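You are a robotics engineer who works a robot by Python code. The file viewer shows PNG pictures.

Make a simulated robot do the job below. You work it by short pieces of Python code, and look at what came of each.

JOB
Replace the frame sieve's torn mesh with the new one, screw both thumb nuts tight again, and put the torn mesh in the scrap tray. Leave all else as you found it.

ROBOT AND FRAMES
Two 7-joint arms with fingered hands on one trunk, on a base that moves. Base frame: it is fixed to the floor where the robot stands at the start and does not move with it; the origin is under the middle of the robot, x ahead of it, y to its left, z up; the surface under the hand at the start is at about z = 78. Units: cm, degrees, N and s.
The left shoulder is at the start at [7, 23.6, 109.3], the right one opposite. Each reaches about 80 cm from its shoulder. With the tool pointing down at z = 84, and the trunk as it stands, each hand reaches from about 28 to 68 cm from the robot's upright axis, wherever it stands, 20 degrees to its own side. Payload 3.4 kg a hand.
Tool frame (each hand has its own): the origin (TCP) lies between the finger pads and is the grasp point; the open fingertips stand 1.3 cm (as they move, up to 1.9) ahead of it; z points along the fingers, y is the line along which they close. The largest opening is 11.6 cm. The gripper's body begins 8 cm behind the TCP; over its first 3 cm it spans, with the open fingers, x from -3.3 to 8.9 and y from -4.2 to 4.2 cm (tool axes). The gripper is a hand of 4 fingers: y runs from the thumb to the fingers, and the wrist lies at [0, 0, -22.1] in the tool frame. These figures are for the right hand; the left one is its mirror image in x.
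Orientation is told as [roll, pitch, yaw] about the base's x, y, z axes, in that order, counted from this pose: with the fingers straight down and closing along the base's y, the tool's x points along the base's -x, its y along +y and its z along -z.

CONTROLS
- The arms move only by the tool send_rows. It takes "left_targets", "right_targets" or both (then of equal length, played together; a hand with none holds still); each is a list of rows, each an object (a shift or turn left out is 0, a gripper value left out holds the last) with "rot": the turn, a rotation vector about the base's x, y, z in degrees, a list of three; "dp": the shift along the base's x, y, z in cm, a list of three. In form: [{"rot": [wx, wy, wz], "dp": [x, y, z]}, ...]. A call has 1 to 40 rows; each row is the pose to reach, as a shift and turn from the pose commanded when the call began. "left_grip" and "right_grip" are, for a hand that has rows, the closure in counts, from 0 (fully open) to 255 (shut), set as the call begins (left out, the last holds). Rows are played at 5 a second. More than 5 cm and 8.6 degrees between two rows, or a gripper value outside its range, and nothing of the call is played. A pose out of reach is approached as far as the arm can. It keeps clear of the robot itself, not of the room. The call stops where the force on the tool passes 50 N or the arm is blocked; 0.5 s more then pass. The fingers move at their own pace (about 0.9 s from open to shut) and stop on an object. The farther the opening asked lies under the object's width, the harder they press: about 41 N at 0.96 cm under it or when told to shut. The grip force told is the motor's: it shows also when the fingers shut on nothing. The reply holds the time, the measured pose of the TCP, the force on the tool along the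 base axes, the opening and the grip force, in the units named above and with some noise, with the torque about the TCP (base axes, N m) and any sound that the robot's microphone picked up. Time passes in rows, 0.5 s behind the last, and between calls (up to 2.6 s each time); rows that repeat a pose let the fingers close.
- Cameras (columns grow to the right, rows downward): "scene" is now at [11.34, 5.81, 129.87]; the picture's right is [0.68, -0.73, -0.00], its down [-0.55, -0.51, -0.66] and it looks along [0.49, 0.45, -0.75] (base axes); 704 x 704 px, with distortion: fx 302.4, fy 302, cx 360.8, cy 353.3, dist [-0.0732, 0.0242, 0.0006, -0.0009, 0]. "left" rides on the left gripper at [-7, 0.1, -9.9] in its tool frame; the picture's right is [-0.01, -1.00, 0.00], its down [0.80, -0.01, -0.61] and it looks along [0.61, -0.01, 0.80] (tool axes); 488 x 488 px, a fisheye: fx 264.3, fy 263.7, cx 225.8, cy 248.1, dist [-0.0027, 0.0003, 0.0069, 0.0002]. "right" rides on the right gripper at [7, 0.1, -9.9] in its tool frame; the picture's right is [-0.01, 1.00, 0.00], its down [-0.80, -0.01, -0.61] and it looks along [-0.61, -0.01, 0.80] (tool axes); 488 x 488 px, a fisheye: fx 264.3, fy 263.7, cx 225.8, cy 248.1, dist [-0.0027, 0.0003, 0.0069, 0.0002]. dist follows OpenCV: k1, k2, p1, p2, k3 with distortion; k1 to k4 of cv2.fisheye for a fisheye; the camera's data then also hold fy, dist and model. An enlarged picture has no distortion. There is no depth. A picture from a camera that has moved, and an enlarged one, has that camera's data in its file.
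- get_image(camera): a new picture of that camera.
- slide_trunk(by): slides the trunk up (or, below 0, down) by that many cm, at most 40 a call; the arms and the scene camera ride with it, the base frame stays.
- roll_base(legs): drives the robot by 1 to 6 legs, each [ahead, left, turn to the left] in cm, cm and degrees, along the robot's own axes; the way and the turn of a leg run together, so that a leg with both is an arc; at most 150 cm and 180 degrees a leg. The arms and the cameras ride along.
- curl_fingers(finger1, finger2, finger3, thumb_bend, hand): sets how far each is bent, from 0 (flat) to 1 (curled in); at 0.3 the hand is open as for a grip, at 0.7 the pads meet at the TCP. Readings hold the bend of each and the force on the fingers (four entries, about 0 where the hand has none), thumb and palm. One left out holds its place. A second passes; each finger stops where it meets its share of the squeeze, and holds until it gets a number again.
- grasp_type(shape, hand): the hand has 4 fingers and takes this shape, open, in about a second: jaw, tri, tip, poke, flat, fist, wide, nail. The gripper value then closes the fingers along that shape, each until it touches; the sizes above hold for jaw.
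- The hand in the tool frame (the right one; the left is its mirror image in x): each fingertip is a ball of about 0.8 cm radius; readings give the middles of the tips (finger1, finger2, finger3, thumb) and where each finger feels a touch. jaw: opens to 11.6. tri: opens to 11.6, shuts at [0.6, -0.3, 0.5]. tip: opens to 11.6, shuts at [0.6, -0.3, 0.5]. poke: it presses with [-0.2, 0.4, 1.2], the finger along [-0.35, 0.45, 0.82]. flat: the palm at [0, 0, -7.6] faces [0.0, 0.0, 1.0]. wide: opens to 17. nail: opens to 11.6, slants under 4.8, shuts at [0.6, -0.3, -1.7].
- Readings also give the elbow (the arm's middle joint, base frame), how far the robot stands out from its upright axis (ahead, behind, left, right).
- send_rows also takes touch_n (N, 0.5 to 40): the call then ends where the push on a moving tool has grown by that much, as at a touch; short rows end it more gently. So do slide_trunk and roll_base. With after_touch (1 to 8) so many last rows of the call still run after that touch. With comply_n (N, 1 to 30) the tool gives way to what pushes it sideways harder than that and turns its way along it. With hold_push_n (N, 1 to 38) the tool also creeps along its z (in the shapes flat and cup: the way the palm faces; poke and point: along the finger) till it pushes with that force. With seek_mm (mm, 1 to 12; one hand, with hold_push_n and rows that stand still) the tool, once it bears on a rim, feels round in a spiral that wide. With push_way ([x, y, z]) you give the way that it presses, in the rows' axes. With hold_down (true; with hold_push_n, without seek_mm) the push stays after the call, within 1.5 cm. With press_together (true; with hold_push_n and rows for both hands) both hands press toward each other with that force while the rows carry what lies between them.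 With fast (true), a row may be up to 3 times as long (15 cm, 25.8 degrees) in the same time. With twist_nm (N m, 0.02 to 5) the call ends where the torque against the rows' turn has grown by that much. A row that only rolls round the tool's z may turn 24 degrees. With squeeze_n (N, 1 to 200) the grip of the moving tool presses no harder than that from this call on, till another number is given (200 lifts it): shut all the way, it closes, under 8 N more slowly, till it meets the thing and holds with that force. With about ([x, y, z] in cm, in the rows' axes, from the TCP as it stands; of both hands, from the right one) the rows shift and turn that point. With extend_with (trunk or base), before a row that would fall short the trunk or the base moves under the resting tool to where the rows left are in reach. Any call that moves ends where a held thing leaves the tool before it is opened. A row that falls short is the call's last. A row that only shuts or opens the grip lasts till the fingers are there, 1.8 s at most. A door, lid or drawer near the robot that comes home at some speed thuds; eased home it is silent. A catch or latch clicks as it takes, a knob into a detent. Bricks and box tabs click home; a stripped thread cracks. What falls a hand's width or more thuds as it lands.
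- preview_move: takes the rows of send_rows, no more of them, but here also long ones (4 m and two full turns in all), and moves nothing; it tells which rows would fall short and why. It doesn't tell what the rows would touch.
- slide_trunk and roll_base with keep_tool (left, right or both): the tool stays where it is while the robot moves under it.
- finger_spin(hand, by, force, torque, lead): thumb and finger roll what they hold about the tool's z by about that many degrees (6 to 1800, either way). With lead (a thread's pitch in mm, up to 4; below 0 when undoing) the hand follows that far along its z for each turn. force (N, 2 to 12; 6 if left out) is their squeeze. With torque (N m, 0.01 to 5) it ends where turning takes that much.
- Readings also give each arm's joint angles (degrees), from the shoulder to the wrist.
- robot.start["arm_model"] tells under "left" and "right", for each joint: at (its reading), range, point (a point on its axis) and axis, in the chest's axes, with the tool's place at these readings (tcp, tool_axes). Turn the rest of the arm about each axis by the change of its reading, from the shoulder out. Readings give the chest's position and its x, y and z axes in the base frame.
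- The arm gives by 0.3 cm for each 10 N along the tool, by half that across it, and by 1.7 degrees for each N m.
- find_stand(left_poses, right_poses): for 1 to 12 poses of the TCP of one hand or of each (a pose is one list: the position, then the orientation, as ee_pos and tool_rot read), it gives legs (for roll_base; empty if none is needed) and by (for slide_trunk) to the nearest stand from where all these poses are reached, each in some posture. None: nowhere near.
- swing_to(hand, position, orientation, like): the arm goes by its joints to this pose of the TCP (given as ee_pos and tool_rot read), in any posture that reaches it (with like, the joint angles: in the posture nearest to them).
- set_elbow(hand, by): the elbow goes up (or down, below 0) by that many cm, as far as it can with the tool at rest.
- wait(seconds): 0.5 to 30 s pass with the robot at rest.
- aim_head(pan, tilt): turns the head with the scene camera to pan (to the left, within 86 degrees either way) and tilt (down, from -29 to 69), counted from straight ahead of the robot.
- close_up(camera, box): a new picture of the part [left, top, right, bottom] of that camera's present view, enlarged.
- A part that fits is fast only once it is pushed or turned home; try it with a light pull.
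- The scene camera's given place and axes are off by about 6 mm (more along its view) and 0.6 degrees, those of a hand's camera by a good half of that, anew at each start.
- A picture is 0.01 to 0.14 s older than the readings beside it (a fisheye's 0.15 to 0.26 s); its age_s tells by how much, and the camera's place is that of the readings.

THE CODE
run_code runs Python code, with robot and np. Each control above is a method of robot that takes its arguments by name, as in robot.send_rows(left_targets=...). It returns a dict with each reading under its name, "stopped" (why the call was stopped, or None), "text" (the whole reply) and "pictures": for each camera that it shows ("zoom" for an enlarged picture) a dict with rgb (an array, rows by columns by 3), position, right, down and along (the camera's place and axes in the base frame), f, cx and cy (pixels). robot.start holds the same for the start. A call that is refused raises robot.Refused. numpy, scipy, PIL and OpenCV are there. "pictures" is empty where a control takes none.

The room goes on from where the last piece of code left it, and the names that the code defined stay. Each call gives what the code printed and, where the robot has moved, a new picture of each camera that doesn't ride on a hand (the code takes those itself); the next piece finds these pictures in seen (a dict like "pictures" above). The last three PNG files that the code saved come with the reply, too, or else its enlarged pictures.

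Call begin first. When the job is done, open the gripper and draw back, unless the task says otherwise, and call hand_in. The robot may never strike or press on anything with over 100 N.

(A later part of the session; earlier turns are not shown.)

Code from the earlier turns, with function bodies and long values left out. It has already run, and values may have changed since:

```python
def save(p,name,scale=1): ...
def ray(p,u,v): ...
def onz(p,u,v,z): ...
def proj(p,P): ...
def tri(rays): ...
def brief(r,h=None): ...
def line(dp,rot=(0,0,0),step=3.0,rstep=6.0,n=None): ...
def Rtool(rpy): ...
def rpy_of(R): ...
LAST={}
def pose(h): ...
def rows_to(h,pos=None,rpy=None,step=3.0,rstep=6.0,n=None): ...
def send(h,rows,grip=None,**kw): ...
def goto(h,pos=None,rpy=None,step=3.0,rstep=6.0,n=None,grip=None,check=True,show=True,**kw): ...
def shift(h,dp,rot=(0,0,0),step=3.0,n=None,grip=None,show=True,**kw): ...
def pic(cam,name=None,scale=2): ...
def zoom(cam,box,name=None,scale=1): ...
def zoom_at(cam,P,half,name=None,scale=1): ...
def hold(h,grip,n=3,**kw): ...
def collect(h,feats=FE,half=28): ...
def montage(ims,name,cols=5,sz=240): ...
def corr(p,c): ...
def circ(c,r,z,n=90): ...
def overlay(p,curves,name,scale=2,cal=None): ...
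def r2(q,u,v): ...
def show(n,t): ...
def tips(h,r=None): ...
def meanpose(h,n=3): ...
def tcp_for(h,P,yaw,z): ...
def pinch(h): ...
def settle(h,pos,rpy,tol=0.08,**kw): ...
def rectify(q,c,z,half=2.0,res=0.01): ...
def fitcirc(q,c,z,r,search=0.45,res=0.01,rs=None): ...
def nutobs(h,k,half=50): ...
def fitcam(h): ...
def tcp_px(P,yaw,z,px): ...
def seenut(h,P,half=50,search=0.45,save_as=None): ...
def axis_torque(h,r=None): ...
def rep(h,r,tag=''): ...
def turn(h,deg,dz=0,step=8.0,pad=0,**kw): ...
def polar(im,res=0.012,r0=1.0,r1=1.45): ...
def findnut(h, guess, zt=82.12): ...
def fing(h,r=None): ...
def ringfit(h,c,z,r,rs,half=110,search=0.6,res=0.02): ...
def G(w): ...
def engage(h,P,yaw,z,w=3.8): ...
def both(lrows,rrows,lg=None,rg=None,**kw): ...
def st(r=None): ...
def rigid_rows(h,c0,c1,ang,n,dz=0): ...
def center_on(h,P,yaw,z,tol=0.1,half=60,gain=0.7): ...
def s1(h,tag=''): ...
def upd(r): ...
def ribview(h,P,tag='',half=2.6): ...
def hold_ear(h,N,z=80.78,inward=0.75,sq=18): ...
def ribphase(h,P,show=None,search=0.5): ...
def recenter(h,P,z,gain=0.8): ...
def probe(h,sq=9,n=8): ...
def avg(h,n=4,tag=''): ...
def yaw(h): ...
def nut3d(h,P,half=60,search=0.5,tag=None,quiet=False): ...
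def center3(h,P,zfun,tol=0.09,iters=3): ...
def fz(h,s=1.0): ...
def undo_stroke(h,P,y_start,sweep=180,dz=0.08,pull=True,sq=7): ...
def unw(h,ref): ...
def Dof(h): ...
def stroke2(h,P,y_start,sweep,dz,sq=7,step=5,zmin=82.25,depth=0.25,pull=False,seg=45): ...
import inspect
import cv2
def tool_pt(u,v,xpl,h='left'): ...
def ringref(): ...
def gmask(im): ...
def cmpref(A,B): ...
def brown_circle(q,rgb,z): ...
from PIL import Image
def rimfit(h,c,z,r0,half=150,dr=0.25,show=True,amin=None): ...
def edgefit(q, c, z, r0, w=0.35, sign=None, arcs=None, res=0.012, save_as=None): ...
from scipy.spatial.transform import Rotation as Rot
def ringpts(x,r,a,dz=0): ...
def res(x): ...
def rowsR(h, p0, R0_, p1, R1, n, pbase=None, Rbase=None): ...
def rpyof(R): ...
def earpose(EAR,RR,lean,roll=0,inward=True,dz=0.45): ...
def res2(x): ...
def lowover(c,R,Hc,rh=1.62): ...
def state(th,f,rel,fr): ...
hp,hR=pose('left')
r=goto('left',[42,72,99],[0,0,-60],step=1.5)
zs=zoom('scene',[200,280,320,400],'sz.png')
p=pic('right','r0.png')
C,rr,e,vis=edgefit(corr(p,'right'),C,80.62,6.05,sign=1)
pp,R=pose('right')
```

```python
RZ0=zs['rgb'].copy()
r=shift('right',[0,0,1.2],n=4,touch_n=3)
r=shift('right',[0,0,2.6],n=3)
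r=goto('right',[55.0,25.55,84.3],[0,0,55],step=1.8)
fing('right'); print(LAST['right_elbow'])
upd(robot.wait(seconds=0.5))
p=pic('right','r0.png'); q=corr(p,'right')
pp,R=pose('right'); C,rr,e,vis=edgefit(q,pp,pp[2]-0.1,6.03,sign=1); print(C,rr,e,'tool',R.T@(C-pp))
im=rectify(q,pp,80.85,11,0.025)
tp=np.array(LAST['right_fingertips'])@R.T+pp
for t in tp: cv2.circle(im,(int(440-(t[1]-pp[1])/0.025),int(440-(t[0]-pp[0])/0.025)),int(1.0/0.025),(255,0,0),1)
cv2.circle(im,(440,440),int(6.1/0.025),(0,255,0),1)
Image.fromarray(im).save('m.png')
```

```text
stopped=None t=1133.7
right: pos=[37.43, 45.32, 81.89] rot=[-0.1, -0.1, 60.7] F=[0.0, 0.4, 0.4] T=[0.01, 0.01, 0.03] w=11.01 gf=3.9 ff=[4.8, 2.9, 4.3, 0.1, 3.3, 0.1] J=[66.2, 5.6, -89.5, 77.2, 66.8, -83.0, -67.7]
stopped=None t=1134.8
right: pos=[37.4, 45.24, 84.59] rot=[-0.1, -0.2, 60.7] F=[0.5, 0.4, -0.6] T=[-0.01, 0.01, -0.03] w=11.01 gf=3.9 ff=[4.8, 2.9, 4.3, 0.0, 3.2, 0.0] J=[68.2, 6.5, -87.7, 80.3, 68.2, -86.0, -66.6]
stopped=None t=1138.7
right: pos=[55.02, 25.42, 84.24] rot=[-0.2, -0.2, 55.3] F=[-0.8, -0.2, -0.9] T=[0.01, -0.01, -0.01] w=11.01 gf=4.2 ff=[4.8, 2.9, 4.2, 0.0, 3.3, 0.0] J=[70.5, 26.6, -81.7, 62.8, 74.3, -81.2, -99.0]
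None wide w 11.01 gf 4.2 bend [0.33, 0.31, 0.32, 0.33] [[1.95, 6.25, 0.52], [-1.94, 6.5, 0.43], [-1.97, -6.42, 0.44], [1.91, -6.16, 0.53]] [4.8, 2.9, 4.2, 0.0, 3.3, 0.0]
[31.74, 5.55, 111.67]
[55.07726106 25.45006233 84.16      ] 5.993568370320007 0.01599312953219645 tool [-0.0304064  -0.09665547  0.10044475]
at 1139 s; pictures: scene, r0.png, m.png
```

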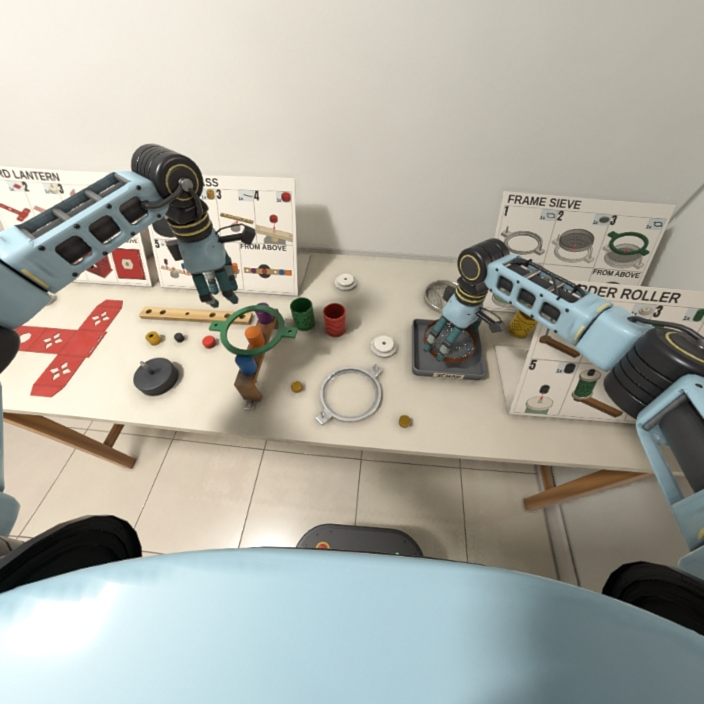

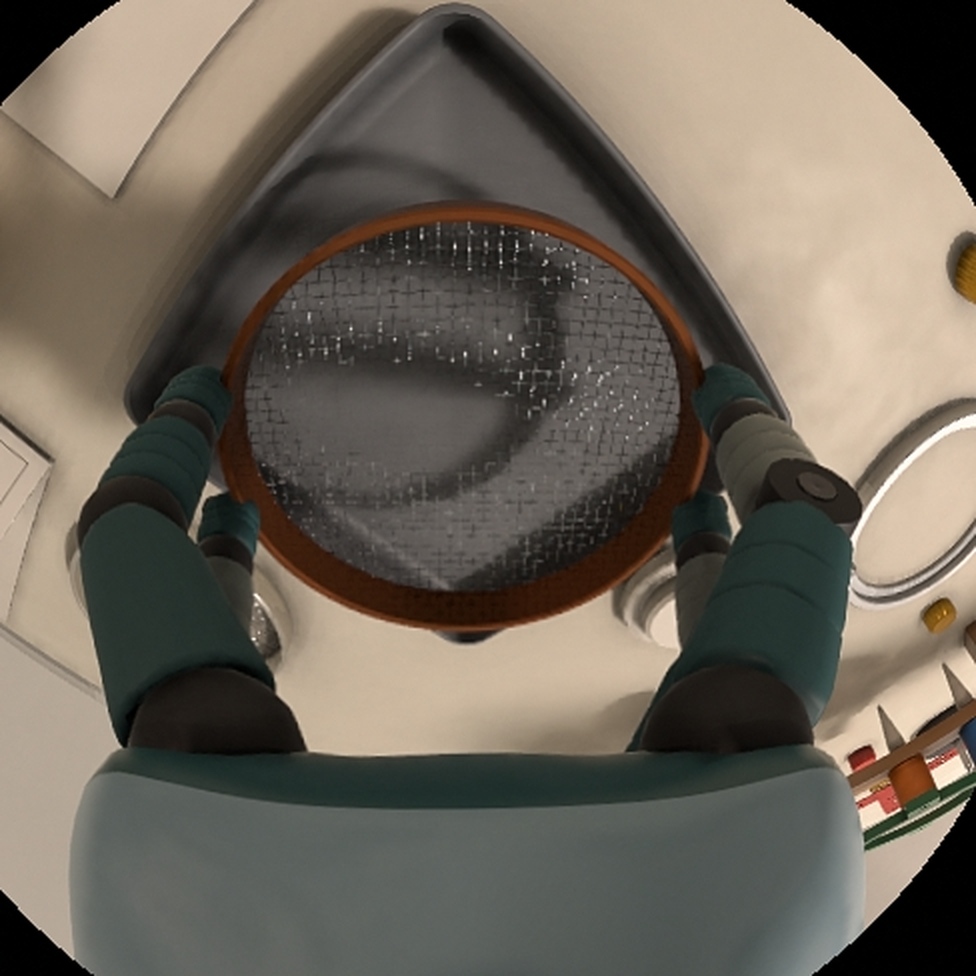

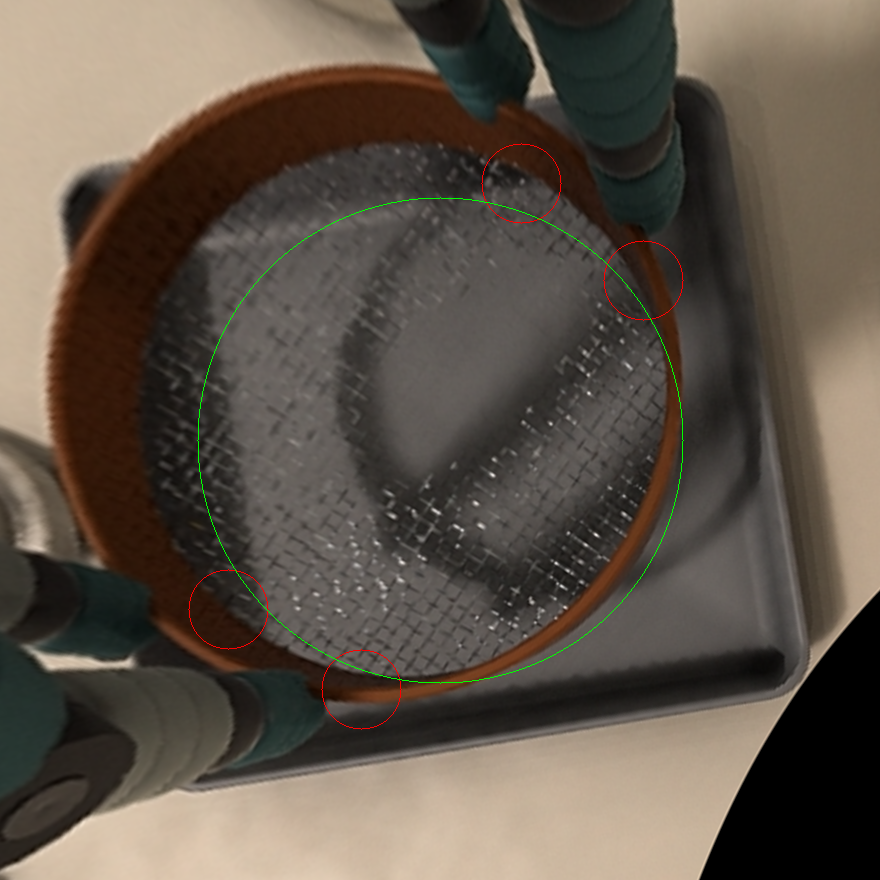

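```python
r=shift('right',[0.05,0,-2.2],n=4,touch_n=3)
r=shift('right',[0,0,-2.4],n=16,touch_n=2); fing('right'); print(r.get('right_touch'), LAST['right_elbow'])
if pose('right')[0][2]<80.6:
    r=hold('right',78,n=3); fing('right'); brief(r,'right')
p=pic('right','r0.png')
s=zoom_at('scene',np.array([55,26,80]),45,'sz.png')
```

```text
stopped=None t=1140.5
right: pos=[55.08, 25.4, 81.96] rot=[-0.2, -0.2, 55.3] F=[0.5, -0.3, 0.3] T=[-0.01, 0.03, 0.04] w=11.01 gf=4.2 ff=[4.8, 2.8, 4.1, 0.0, 3.3, 0.0] J=[68.5, 24.8, -82.0, 59.2, 73.4, -78.7, -100.4]
stopped=stopped in row 14 (right hand): the force on the tool changed by as much as was asked; the commanded pose now lies on the row's line, as far along as the tool got t=1143.8
right: pos=[55.05, 25.6, 80.42] rot=[-0.1, -0.3, 55.4] F=[0.2, -0.6, 1.3] T=[0.07, 0.0, 0.01] w=11.01 gf=3.5 ff=[4.7, 3.0, 4.4, 0.0, 3.4, 0.1] J=[67.1, 23.3, -82.0, 56.3, 72.8, -76.9, -101.7]
stopped in row 14 (right hand): the force on the tool changed by as much as was asked; the commanded pose now lies on the row's line, as far along as the tool got wide w 11.01 gf 3.5 bend [0.33, 0.31, 0.32, 0.33] [[1.95, 6.25, 0.52], [-1.94, 6.5, 0.43], [-1.97, -6.42, 0.44], [1.91, -6.16, 0.53]] [4.7, 3.0, 4.4, 0.0, 3.4, 0.1]
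[[1.67, 5.86, 0.28], [-1.81, 6.07, 0.37], [-1.79, -6.02, 0.38], [1.66, -5.82, 0.34]] [31.56, 7.15, 109.8]
None wide w 12.02 gf 0.1 bend [0.29, 0.29, 0.28, 0.31] [[1.86, 6.71, 0.47], [-1.85, 6.68, 0.47], [-1.89, -6.82, 0.4], [1.89, -6.7, 0.35]] [0.0, 0.3, 0.2, 0.1, 0.1, 0.0]
stopped=None t=1145.1
right: pos=[55.04, 25.61, 80.42] rot=[-0.2, -0.2, 55.4] F=[0.4, -0.2, -0.1] T=[-0.03, -0.01, -0.01] w=12.02 gf=0.1 ff=[0.0, 0.3, 0.2, 0.1, 0.1, 0.0] J=[67.1, 23.3, -82.1, 56.4, 72.7, -76.9, -101.5]
at 1145 s; pictures: scene, r0.png, sz.png
```

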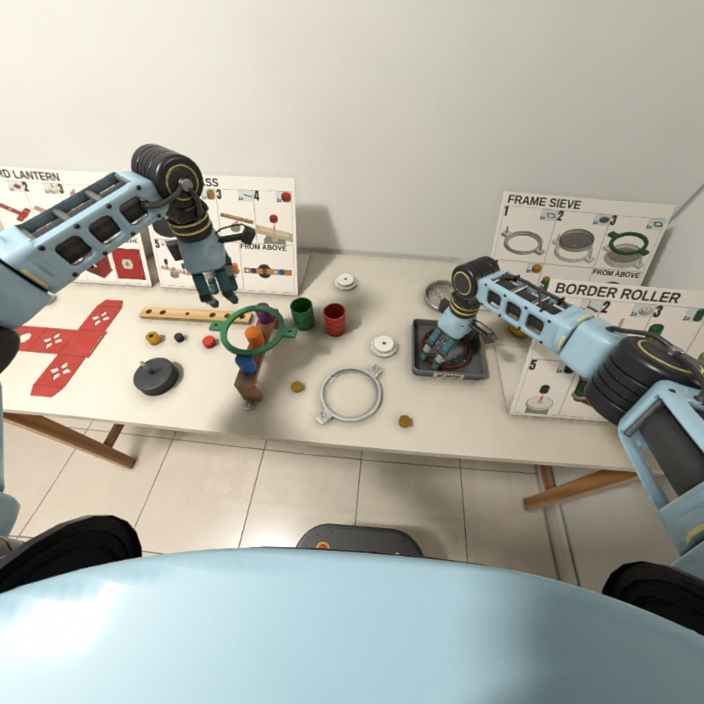

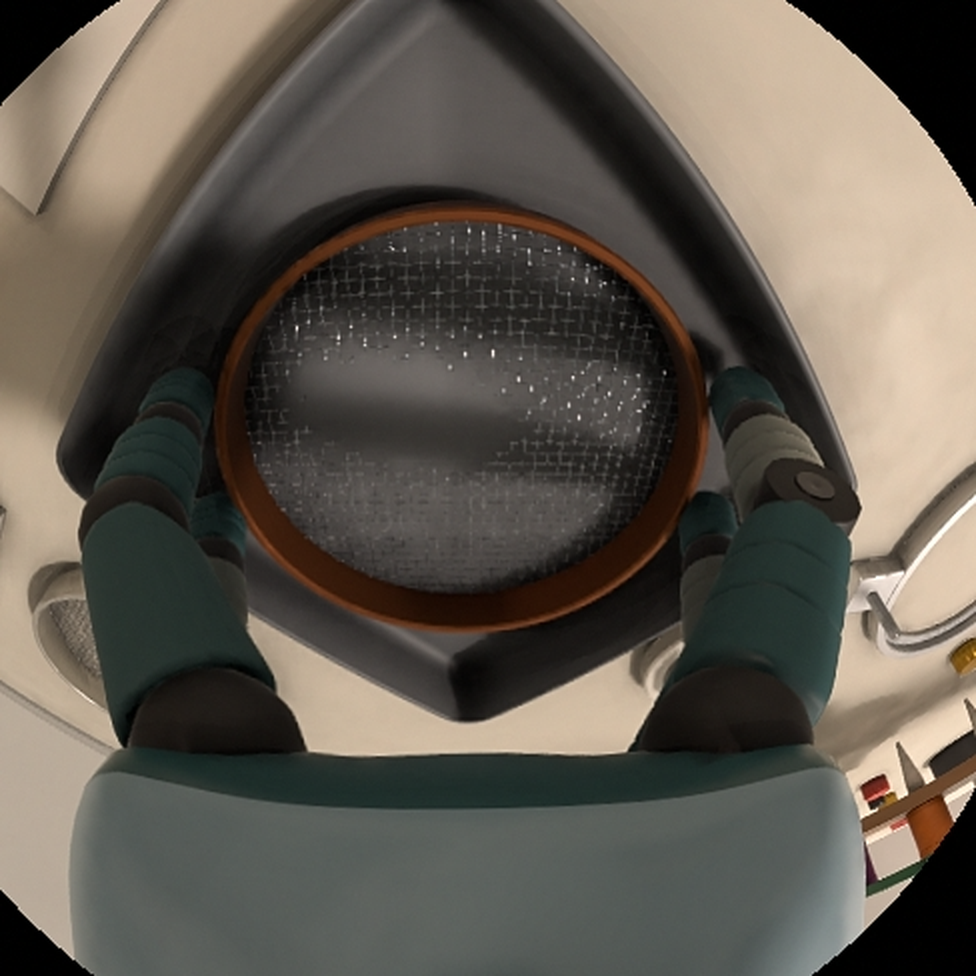

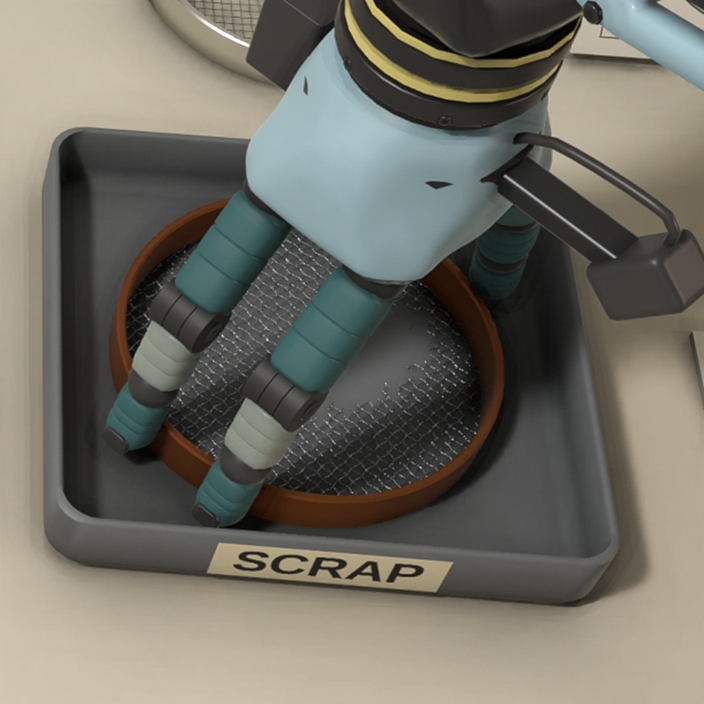

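```python
r=shift('right',[0,0,2],n=4,touch_n=3)
r=shift('right',[0,0,6],n=3)
r=goto('right',[40,44,90],[0,0,55],step=2.5)
upd(robot.wait(seconds=0.5))
zb=zoom_at('right',[37.6,45.2,79],105,'base.png'); qb=corr(zb,'right')
zs=zoom('scene',[200,280,320,400])
print('ring shift',cv2.phaseCorrelate(gmask(RZ0)[130:460,40:520].astype(np.float32),gmask(zs['rgb'])[130:460,40:520].astype(np.float32)))
for yw in [90,60,120]:
    print(yw,robot.find_stand(right_poses=[[74.2,27.3,80,0,0,yw],[74.2,27.3,88,0,0,yw]])['text'][:300])
print(LAST['text'][-420:])
# look back at the robot's own trunk
r=goto('right',[30,30,96],[0,45,10],step=2.5)
upd(robot.wait(seconds=0.5))
p=pic('right','r0.png'); pT1=corr(p,'right')
```

```text
stopped=None t=1146.4
right: pos=[55.05, 25.48, 82.44] rot=[-0.5, -0.2, 55.2] F=[0.3, 0.4, 0.8] T=[0.04, -0.01, 0.01] w=12.02 gf=0.0 ff=[0.0, 0.1, 0.0, 0.0, 0.1, 0.0] J=[68.5, 25.2, -81.2, 60.2, 73.0, -79.5, -100.1]
stopped=None t=1147.4
right: pos=[55.06, 25.77, 88.43] rot=[-0.1, 0.1, 55.1] F=[0.0, 0.0, -0.2] T=[-0.03, -0.02, 0.0] w=12.02 gf=0.0 ff=[0.0, 0.0, 0.1, 0.0, 0.0, 0.0] J=[73.1, 27.5, -78.5, 65.6, 74.7, -86.8, -98.1]
stopped=None t=1149.9
right: pos=[39.96, 43.8, 89.97] rot=[0.0, 0.0, 55.1] F=[-0.2, 0.7, -0.4] T=[0.02, 0.0, 0.0] w=12.02 gf=0.0 ff=[0.0, 0.0, 0.1, 0.0, 0.0, 0.0] J=[72.9, 9.2, -82.7, 81.6, 72.4, -91.7, -64.0]
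ring shift ((-1.007940653940011, -2.170588779214455), 0.9086923727282772)
90 legs: [[30.0, 0.0, 0.0]]
by: 0.0
60 legs: [[30.0, 0.0, 0.0]]
by: 0.0
120 legs: [[30.0, 0.0, 0.0]]
by: 0.0
]]
right_joint angles: [72.8, 9.3, -82.6, 81.6, 72.4, -91.6, -64.0]
right_elbow: [32.34, 13.88, 111.97]
trunk travel left (down, up): [-70.7, 23.3]
robot x, y, heading: [-5.62, 32.9, 10.2]
stands out: [59.5, 26.3, 50.6, 31.3]
chest position: [-4.61, 33.16, 119.95]
chest axes: [[0.9843, 0.1763, -0.0032], [-0.1763, 0.9843, -0.0012], [0.0029, 0.0018, 1.0]]
head pan, tilt: [5.1, 55.0]
stops so far: 1, the hardest at 94 N
stopped=None t=1153.1
right: pos=[30.16, 29.94, 95.97] rot=[-0.2, 44.9, 9.9] F=[1.2, -0.2, -0.2] T=[-0.01, 0.02, -0.03] w=12.02 gf=0.0 ff=[0.1, 0.0, 0.0, 0.1, 0.0, 0.0] J=[80.8, 28.4, -92.1, 88.4, 121.5, -105.0, -26.0]
at 1154 s; pictures: scene, base.png, r0.png
```

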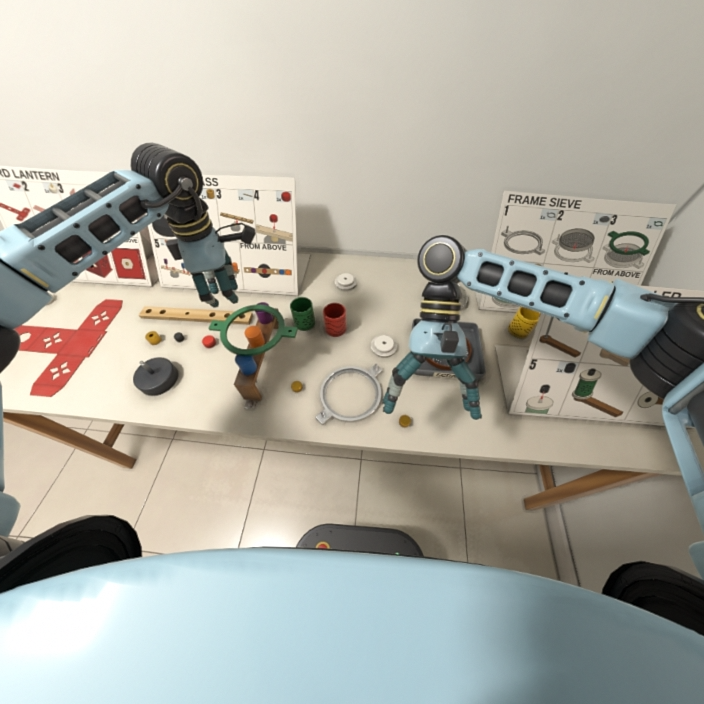

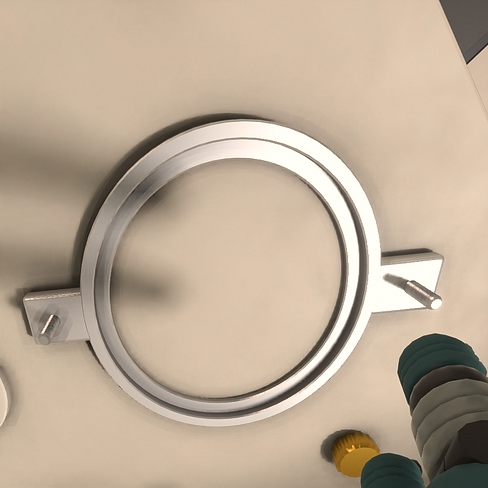

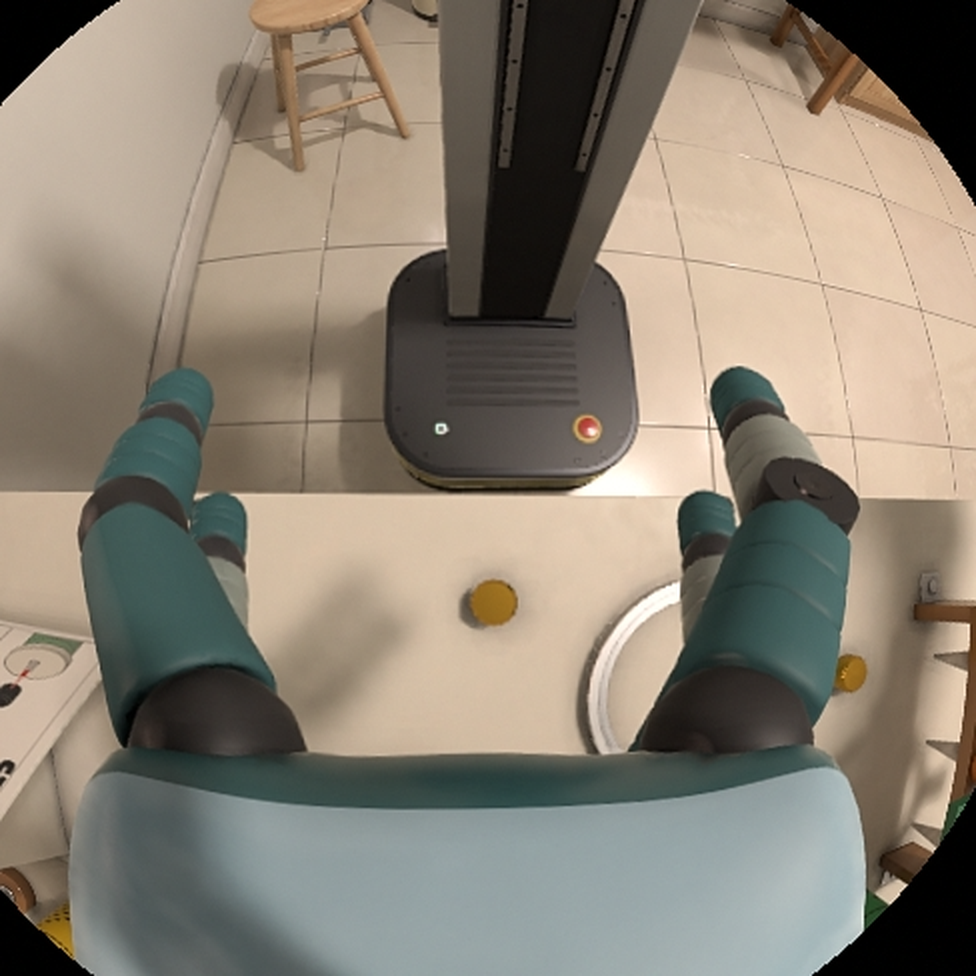

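```python
for z in [78.9,79.0,79.1]:
    C,rr,e,vis=edgefit(qb,[37.6,45.2],z,6.17,w=0.2); print('recess',C.round(2),round(rr,2),round(e,3))
BASEC=C
for uv in [(449,317),(577,317)]:
    P=onz(pT1,uv[0]/2,uv[1]/2,20); print('column foot ahead',((P[:2]-[-5.62,32.9])@[0.984,0.176]).round(1))
r=goto('right',[36,27,101],[0,0,10],step=2.5)
r=goto('left',[25,72,103],[0,0,-60],step=2.5)
r=goto('right',[36,27,101],[0,0,-80],step=2.5,rstep=8)
upd(robot.wait(seconds=0.5))
p=pic('right','r0.png'); q=corr(p,'right'); s=pic('scene','s0.png')
print(LAST['right_elbow'],LAST['left_elbow'])
```

```text
recess [37.62 45.19 78.9 ] 6.1 0.017
recess [37.61 45.15 79.  ] 6.07 0.017
recess [37.6  45.12 79.1 ] 6.04 0.016
column foot ahead -7.6
column foot ahead -7.9
stopped=None t=1155.7
right: pos=[35.77, 27.0, 101.19] rot=[0.2, 0.0, 9.9] F=[0.1, 0.1, -0.2] T=[0.02, -0.03, 0.01] w=12.02 gf=0.2 ff=[0.0, 0.0, 0.0, 0.1, 0.0, 0.1] J=[94.6, 46.7, -88.4, 120.6, 95.2, -92.4, -15.7]
stopped=None t=1157.8
left: pos=[25.09, 71.83, 102.98] rot=[0.2, 0.3, -60.2] F=[-0.3, -0.1, -0.7] T=[0.0, 0.02, 0.0] w=2.1 gf=0.1 ff=[0.0, 0.0, 0.0, 0.0, 0.1, 0.0] J=[78.2, 85.3, -67.5, 126.9, -84.7, 99.3, -118.5]
stopped=None t=1160.7
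right: pos=[35.96, 27.11, 101.02] rot=[-0.1, -0.3, -80.2] F=[-0.5, 0.8, -0.1] T=[-0.02, 0.02, -0.02] w=12.02 gf=0.1 ff=[0.1, 0.1, 0.0, 0.0, 0.0, 0.0] J=[96.1, 46.3, -90.8, 119.9, 95.5, -91.2, 74.0]
[29.98, -2.53, 122.46] [-2.06, 84.88, 120.18]
at 1161 s; pictures: scene, r0.png, s0.png
```

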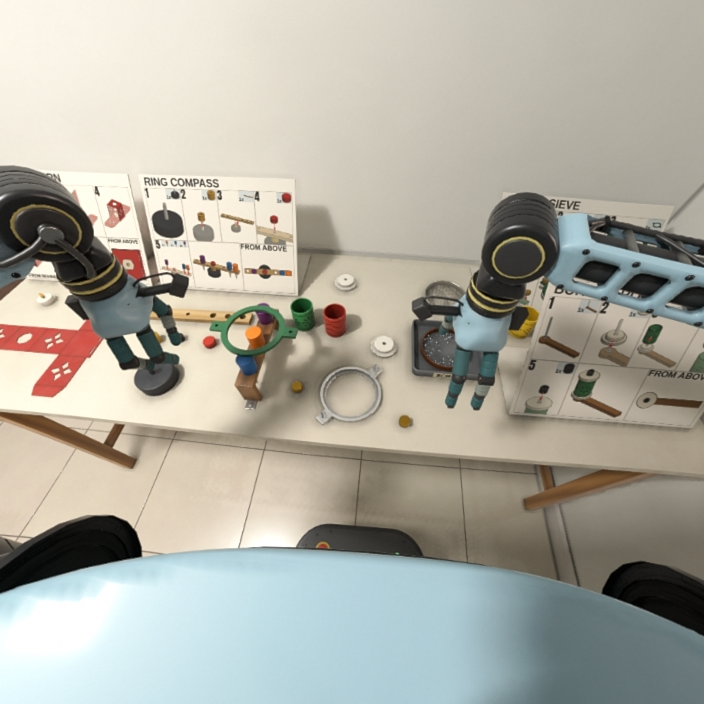

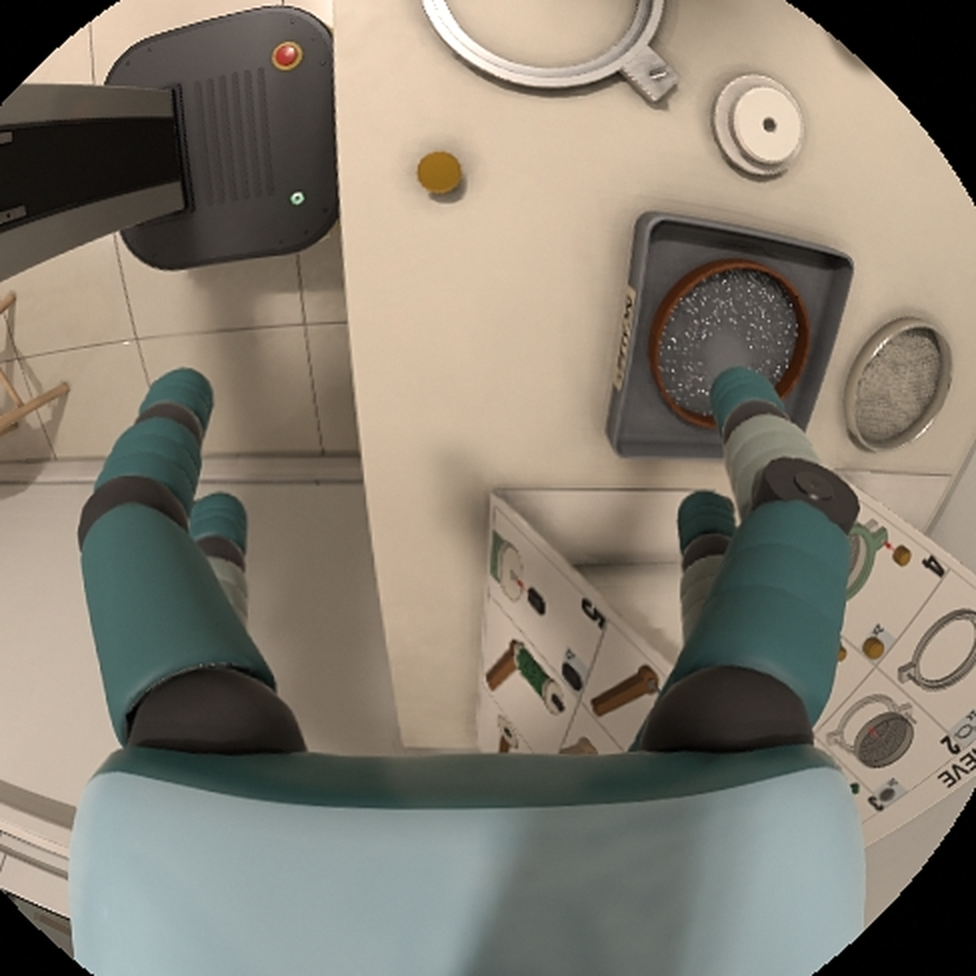

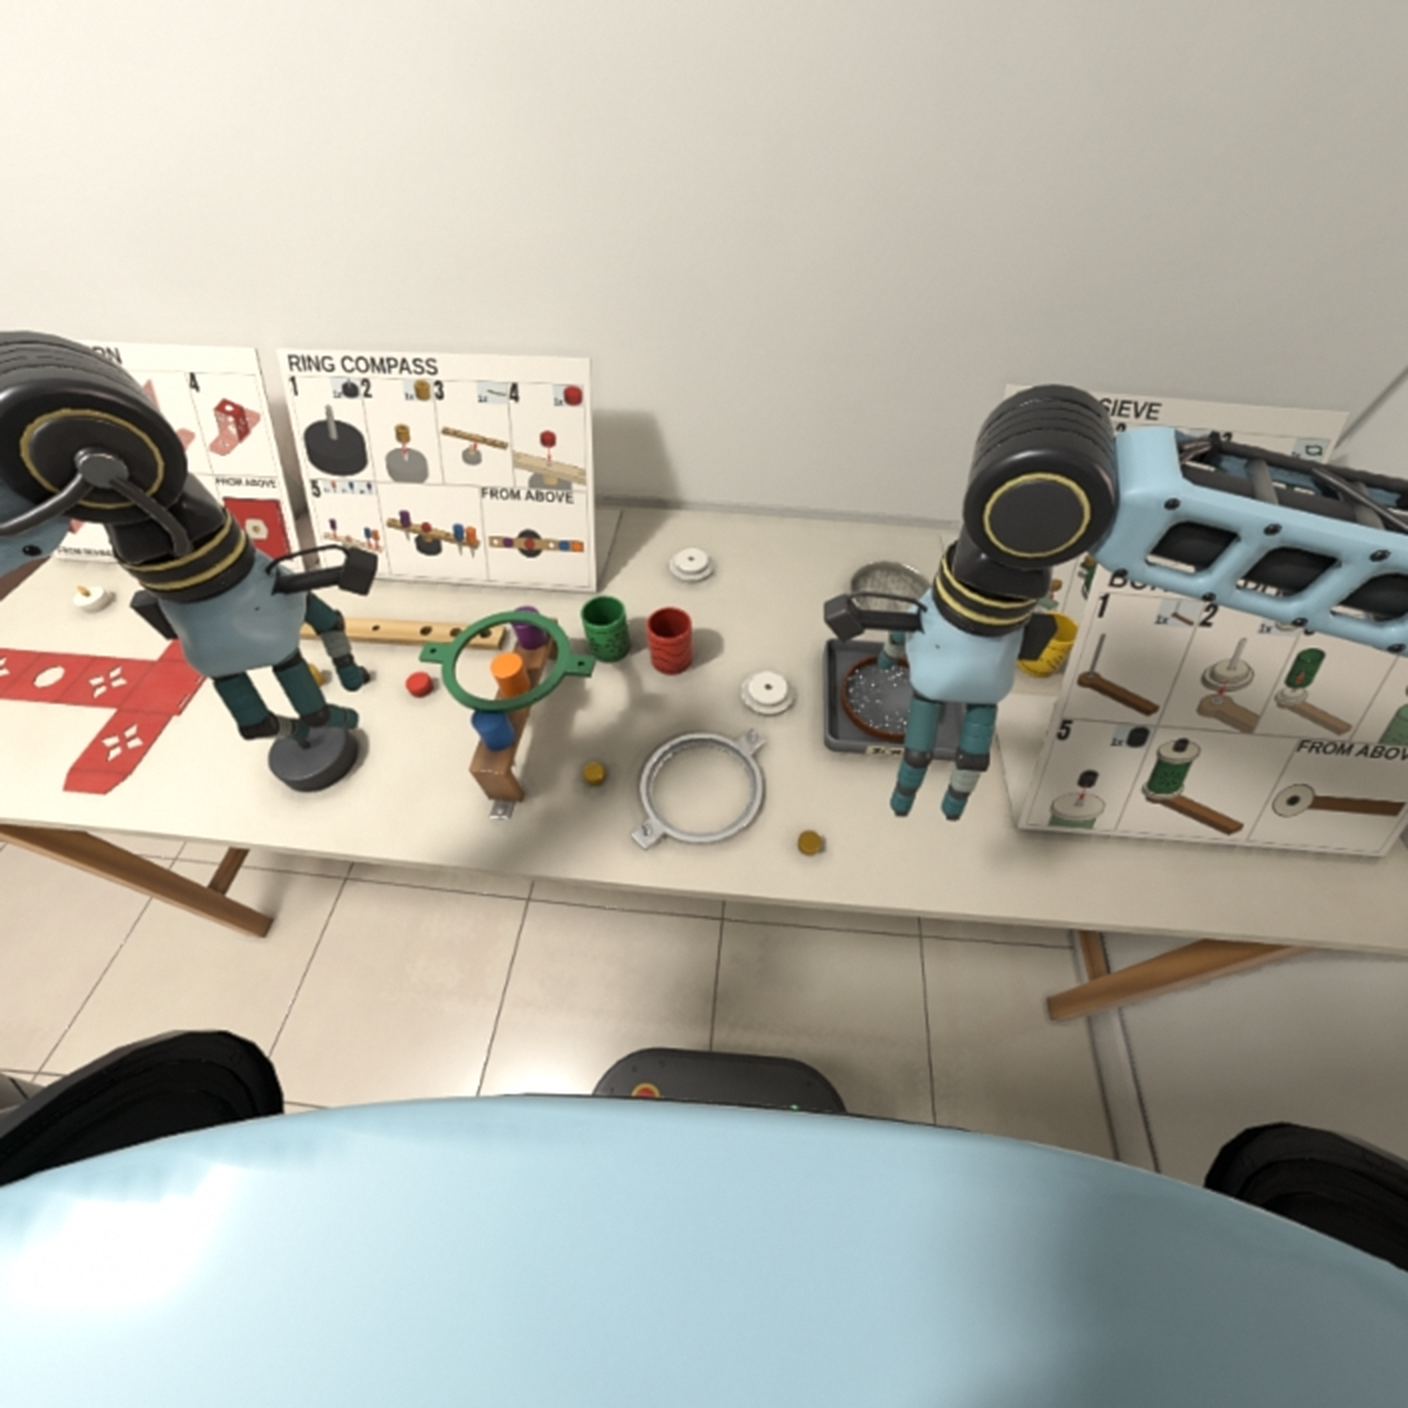

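```python
def onplane(p,u,v,P0,nrm):
    a=onz(p,u,v,78); o=np.array(p['position']); d=a-o; return o+d*((P0-o)@nrm)/(d@nrm)
nl=np.array([-0.176,0.984,0])
bl=onz(s,510,413,78); print('roller bl',bl.round(1),'tl',onplane(s,557,280,bl,nl).round(1), 'hand cam bl',onz(q,492/2,490/2,78).round(1))
bl2=onz(s,481,310,78); print('sieve board bl',bl2.round(1),'tl',onplane(s,503,192,bl2,nl).round(1))
print('new mesh',onz(q,898/2,385/2,79.3).round(1), 'board foot',onz(q,950/2,475/2,78).round(1),onz(q,838/2,470/2,78).round(1))
r=upd(robot.roll_base(legs=[[21,0,0]])); brief(r); print([l for l in r['text'].split('\n') if 'robot x' in l or 'chest pos' in l or 'elbow' in l])
upd(robot.wait(seconds=0.5))
p=pic('right','r0.png'); q=corr(p,'right')
```

```text
roller bl [42.2 10.9 78. ] tl [ 55.1  13.2 105.1] hand cam bl [41.5  9.9 78. ]
sieve board bl [72.3 18.6 78. ] tl [ 88.4  21.5 103.3]
new mesh [73.1 27.5 79.3] board foot [91.2 20.5 78. ] [72.9 17.6 78. ]
stopped=None t=1163.4
left: pos=[45.91, 75.61, 102.92] rot=[-0.1, 0.4, -60.3] F=[-0.9, 0.5, -0.5] T=[0.01, 0.01, -0.02] w=2.1 gf=0.1 ff=[0.0, 0.0, 0.1, 0.0, 0.1, 0.1] J=[78.0, 85.2, -67.7, 126.8, -84.8, 99.1, -118.5]
right: pos=[56.88, 30.82, 100.88] rot=[-0.3, -0.3, -80.1] F=[-0.1, 0.5, -0.7] T=[0.01, -0.04, 0.01] w=12.02 gf=0.0 ff=[0.0, 0.0, 0.2, 0.0, 0.0, 0.0] J=[96.1, 46.2, -90.9, 119.8, 95.5, -91.2, 73.8]
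['left_elbow: [18.76, 88.47, 120.22]', 'right_elbow: [50.36, 1.06, 122.12]', 'robot x, y, heading: [15.58, 36.81, 10.1]', 'chest position: [16.0, 36.8, 120.25]']
at 1164 s; pictures: scene, r0.png
```

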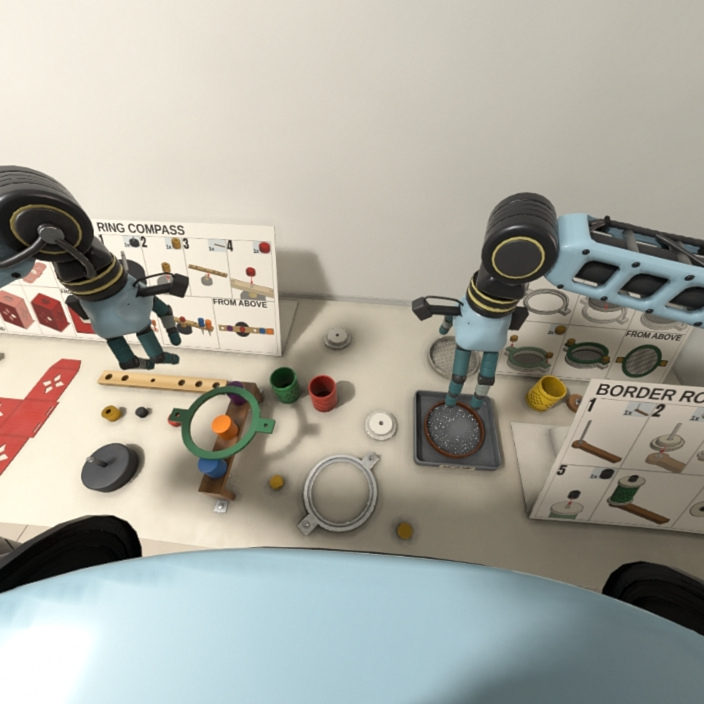

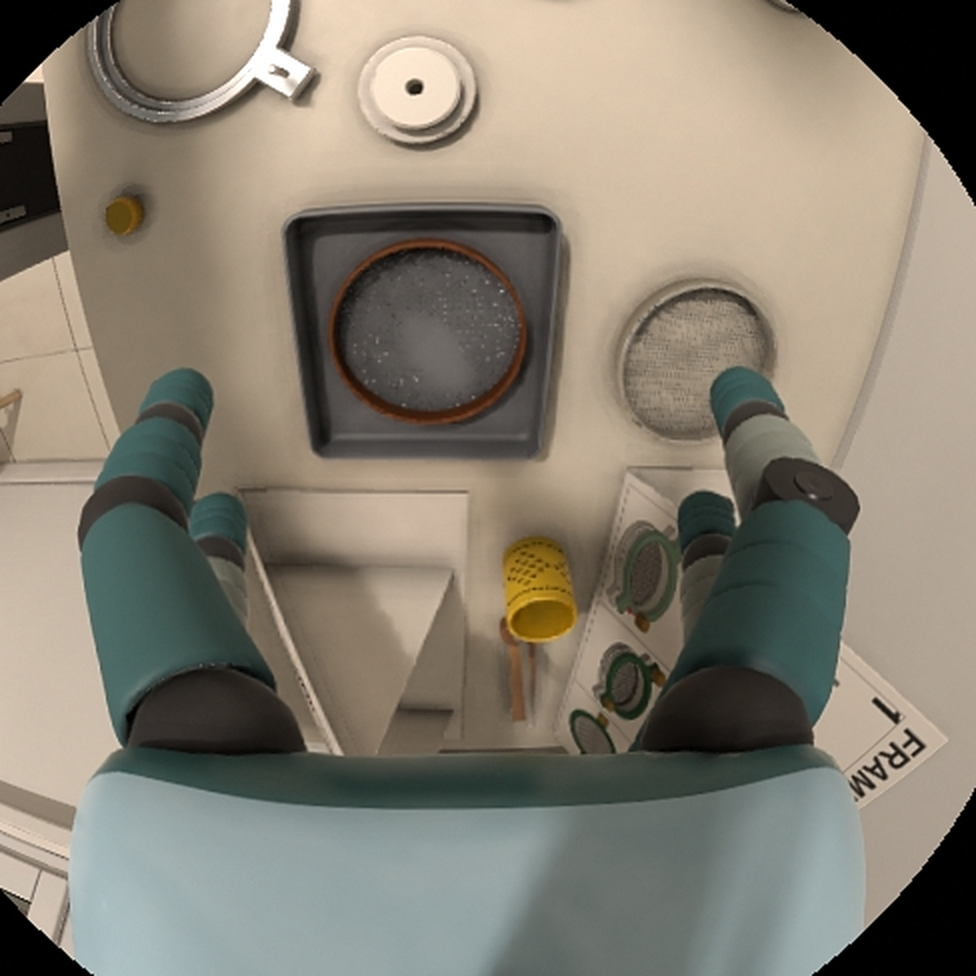

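```python
s2=pic('scene')
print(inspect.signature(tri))
def tri2(obs):
    A=np.zeros((3,3));b=np.zeros(3)
    for p_,u,v in obs:
        o=np.array(p_['position']); d=onz(p_,u,v,78)-o; d/=np.linalg.norm(d); M=np.eye(3)-np.outer(d,d); A+=M; b+=M@o
    return np.linalg.solve(A,b)
print('roller tl',tri2([(s,557,280),(s2,592,379)]).round(1),'bl',tri2([(s,510,413),(s2,530,518)]).round(1))
print('sieve tl',tri2([(s,503,192),(q,947/2,738/2)]).round(1))
print('new',onz(q,697/2,362/2,79.5).round(2))
am=robot.start['arm_model']['right']
def fk(h,J,chest=None):
    am=robot.start['arm_model'][h]; P=np.array(am['point'],float); A=np.array(am['axis'],float); T=np.array(am['tcp'],float)
    pts=np.r_[P,[T]]
    for i in range(7):
        R=Rot.from_rotvec(np.radians(J[i]-am['at'][i])*A[i]).as_matrix(); o=pts[i].copy()
        pts[i+1:]=(pts[i+1:]-o)@R.T+o; A[i+1:]=A[i+1:]@R.T
    return pts@np.array(LAST['chest axes'])+np.array(LAST['chest position'])
print(fk('right',LAST['right_joint angles']).round(1))
```

```text
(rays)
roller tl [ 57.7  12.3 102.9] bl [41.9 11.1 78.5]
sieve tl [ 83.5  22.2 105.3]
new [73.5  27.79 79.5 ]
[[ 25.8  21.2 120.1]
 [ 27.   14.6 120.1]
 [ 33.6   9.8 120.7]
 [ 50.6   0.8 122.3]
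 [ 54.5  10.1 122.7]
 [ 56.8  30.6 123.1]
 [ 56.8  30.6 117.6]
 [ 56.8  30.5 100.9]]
at 1164 s; pictures: none, as the robot has not moved
```

```python
def clear(h='right'):
    P=fk(h,LAST[h+'_joint angles']); E=np.array([56,12.5,104.])+np.outer(np.linspace(0,30,31),[0.176,-0.984,0]); out=[]
    for a,b in [(P[1],P[3]),(P[3],P[5])]:
        S=a+np.outer(np.linspace(0,1,30),b-a); out.append(np.linalg.norm(S[:,None]-E[None],axis=2).min())
    print('elbow',P[3].round(1),'axis-to-board-top: upper %.1f fore %.1f'%tuple(out))
r=upd(robot.slide_trunk(by=6))
r=goto('right',[73.5,27.8,92],[0,0,-80],step=2.5); clear()
r=hold('right',62,n=2); fing('right')
r=goto('right',[73.5,27.8,86],[0,0,-80],step=1.5,touch_n=4); clear()
upd(robot.wait(seconds=0.5))
p=pic('right','r0.png'); q=corr(p,'right')
C,rr,e,vis=edgefit(q,[73.5,27.8],79.6,6.05,w=0.5); print(C,rr,e); Image.fromarray(vis).save('m.png')
```

```text
stopped=None t=1167.6
right: pos=[73.52, 27.87, 91.98] rot=[-0.4, -0.3, -80.1] F=[0.2, -0.1, 0.4] T=[-0.01, 0.02, 0.0] w=12.02 gf=0.0 ff=[0.0, 0.1, 0.0, 0.0, 0.0, 0.0] J=[80.2, 32.9, -96.8, 72.8, 85.7, -76.4, 41.1]
elbow [ 52.8   6.6 121.7] axis-to-board-top: upper 18.2 fore 15.7
None wide w 13.04 gf 0.0 bend [0.24, 0.24, 0.23, 0.31] [[1.88, 7.21, 0.13], [-1.9, 7.2, 0.03], [-1.86, -7.24, 0.14], [1.85, -7.21, 0.16]] [0.0, 0.0, 0.0, 0.0, 0.1, 0.0]
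stopped=None t=1171.3
right: pos=[73.28, 27.56, 85.8] rot=[0.1, 0.2, -79.6] F=[0.4, 0.8, -0.6] T=[-0.01, 0.01, -0.02] w=13.03 gf=0.0 ff=[0.0, 0.0, 0.0, 0.0, 0.0, 0.0] J=[74.8, 29.9, -99.6, 66.7, 84.3, -68.8, 38.7]
elbow [ 52.6   7.9 119.2] axis-to-board-top: upper 15.7 fore 12.1
[73.87980858 27.54300794 79.6       ] 5.9016251997689615 0.02786287799056808
at 1172 s; pictures: scene, r0.png, m.png
```

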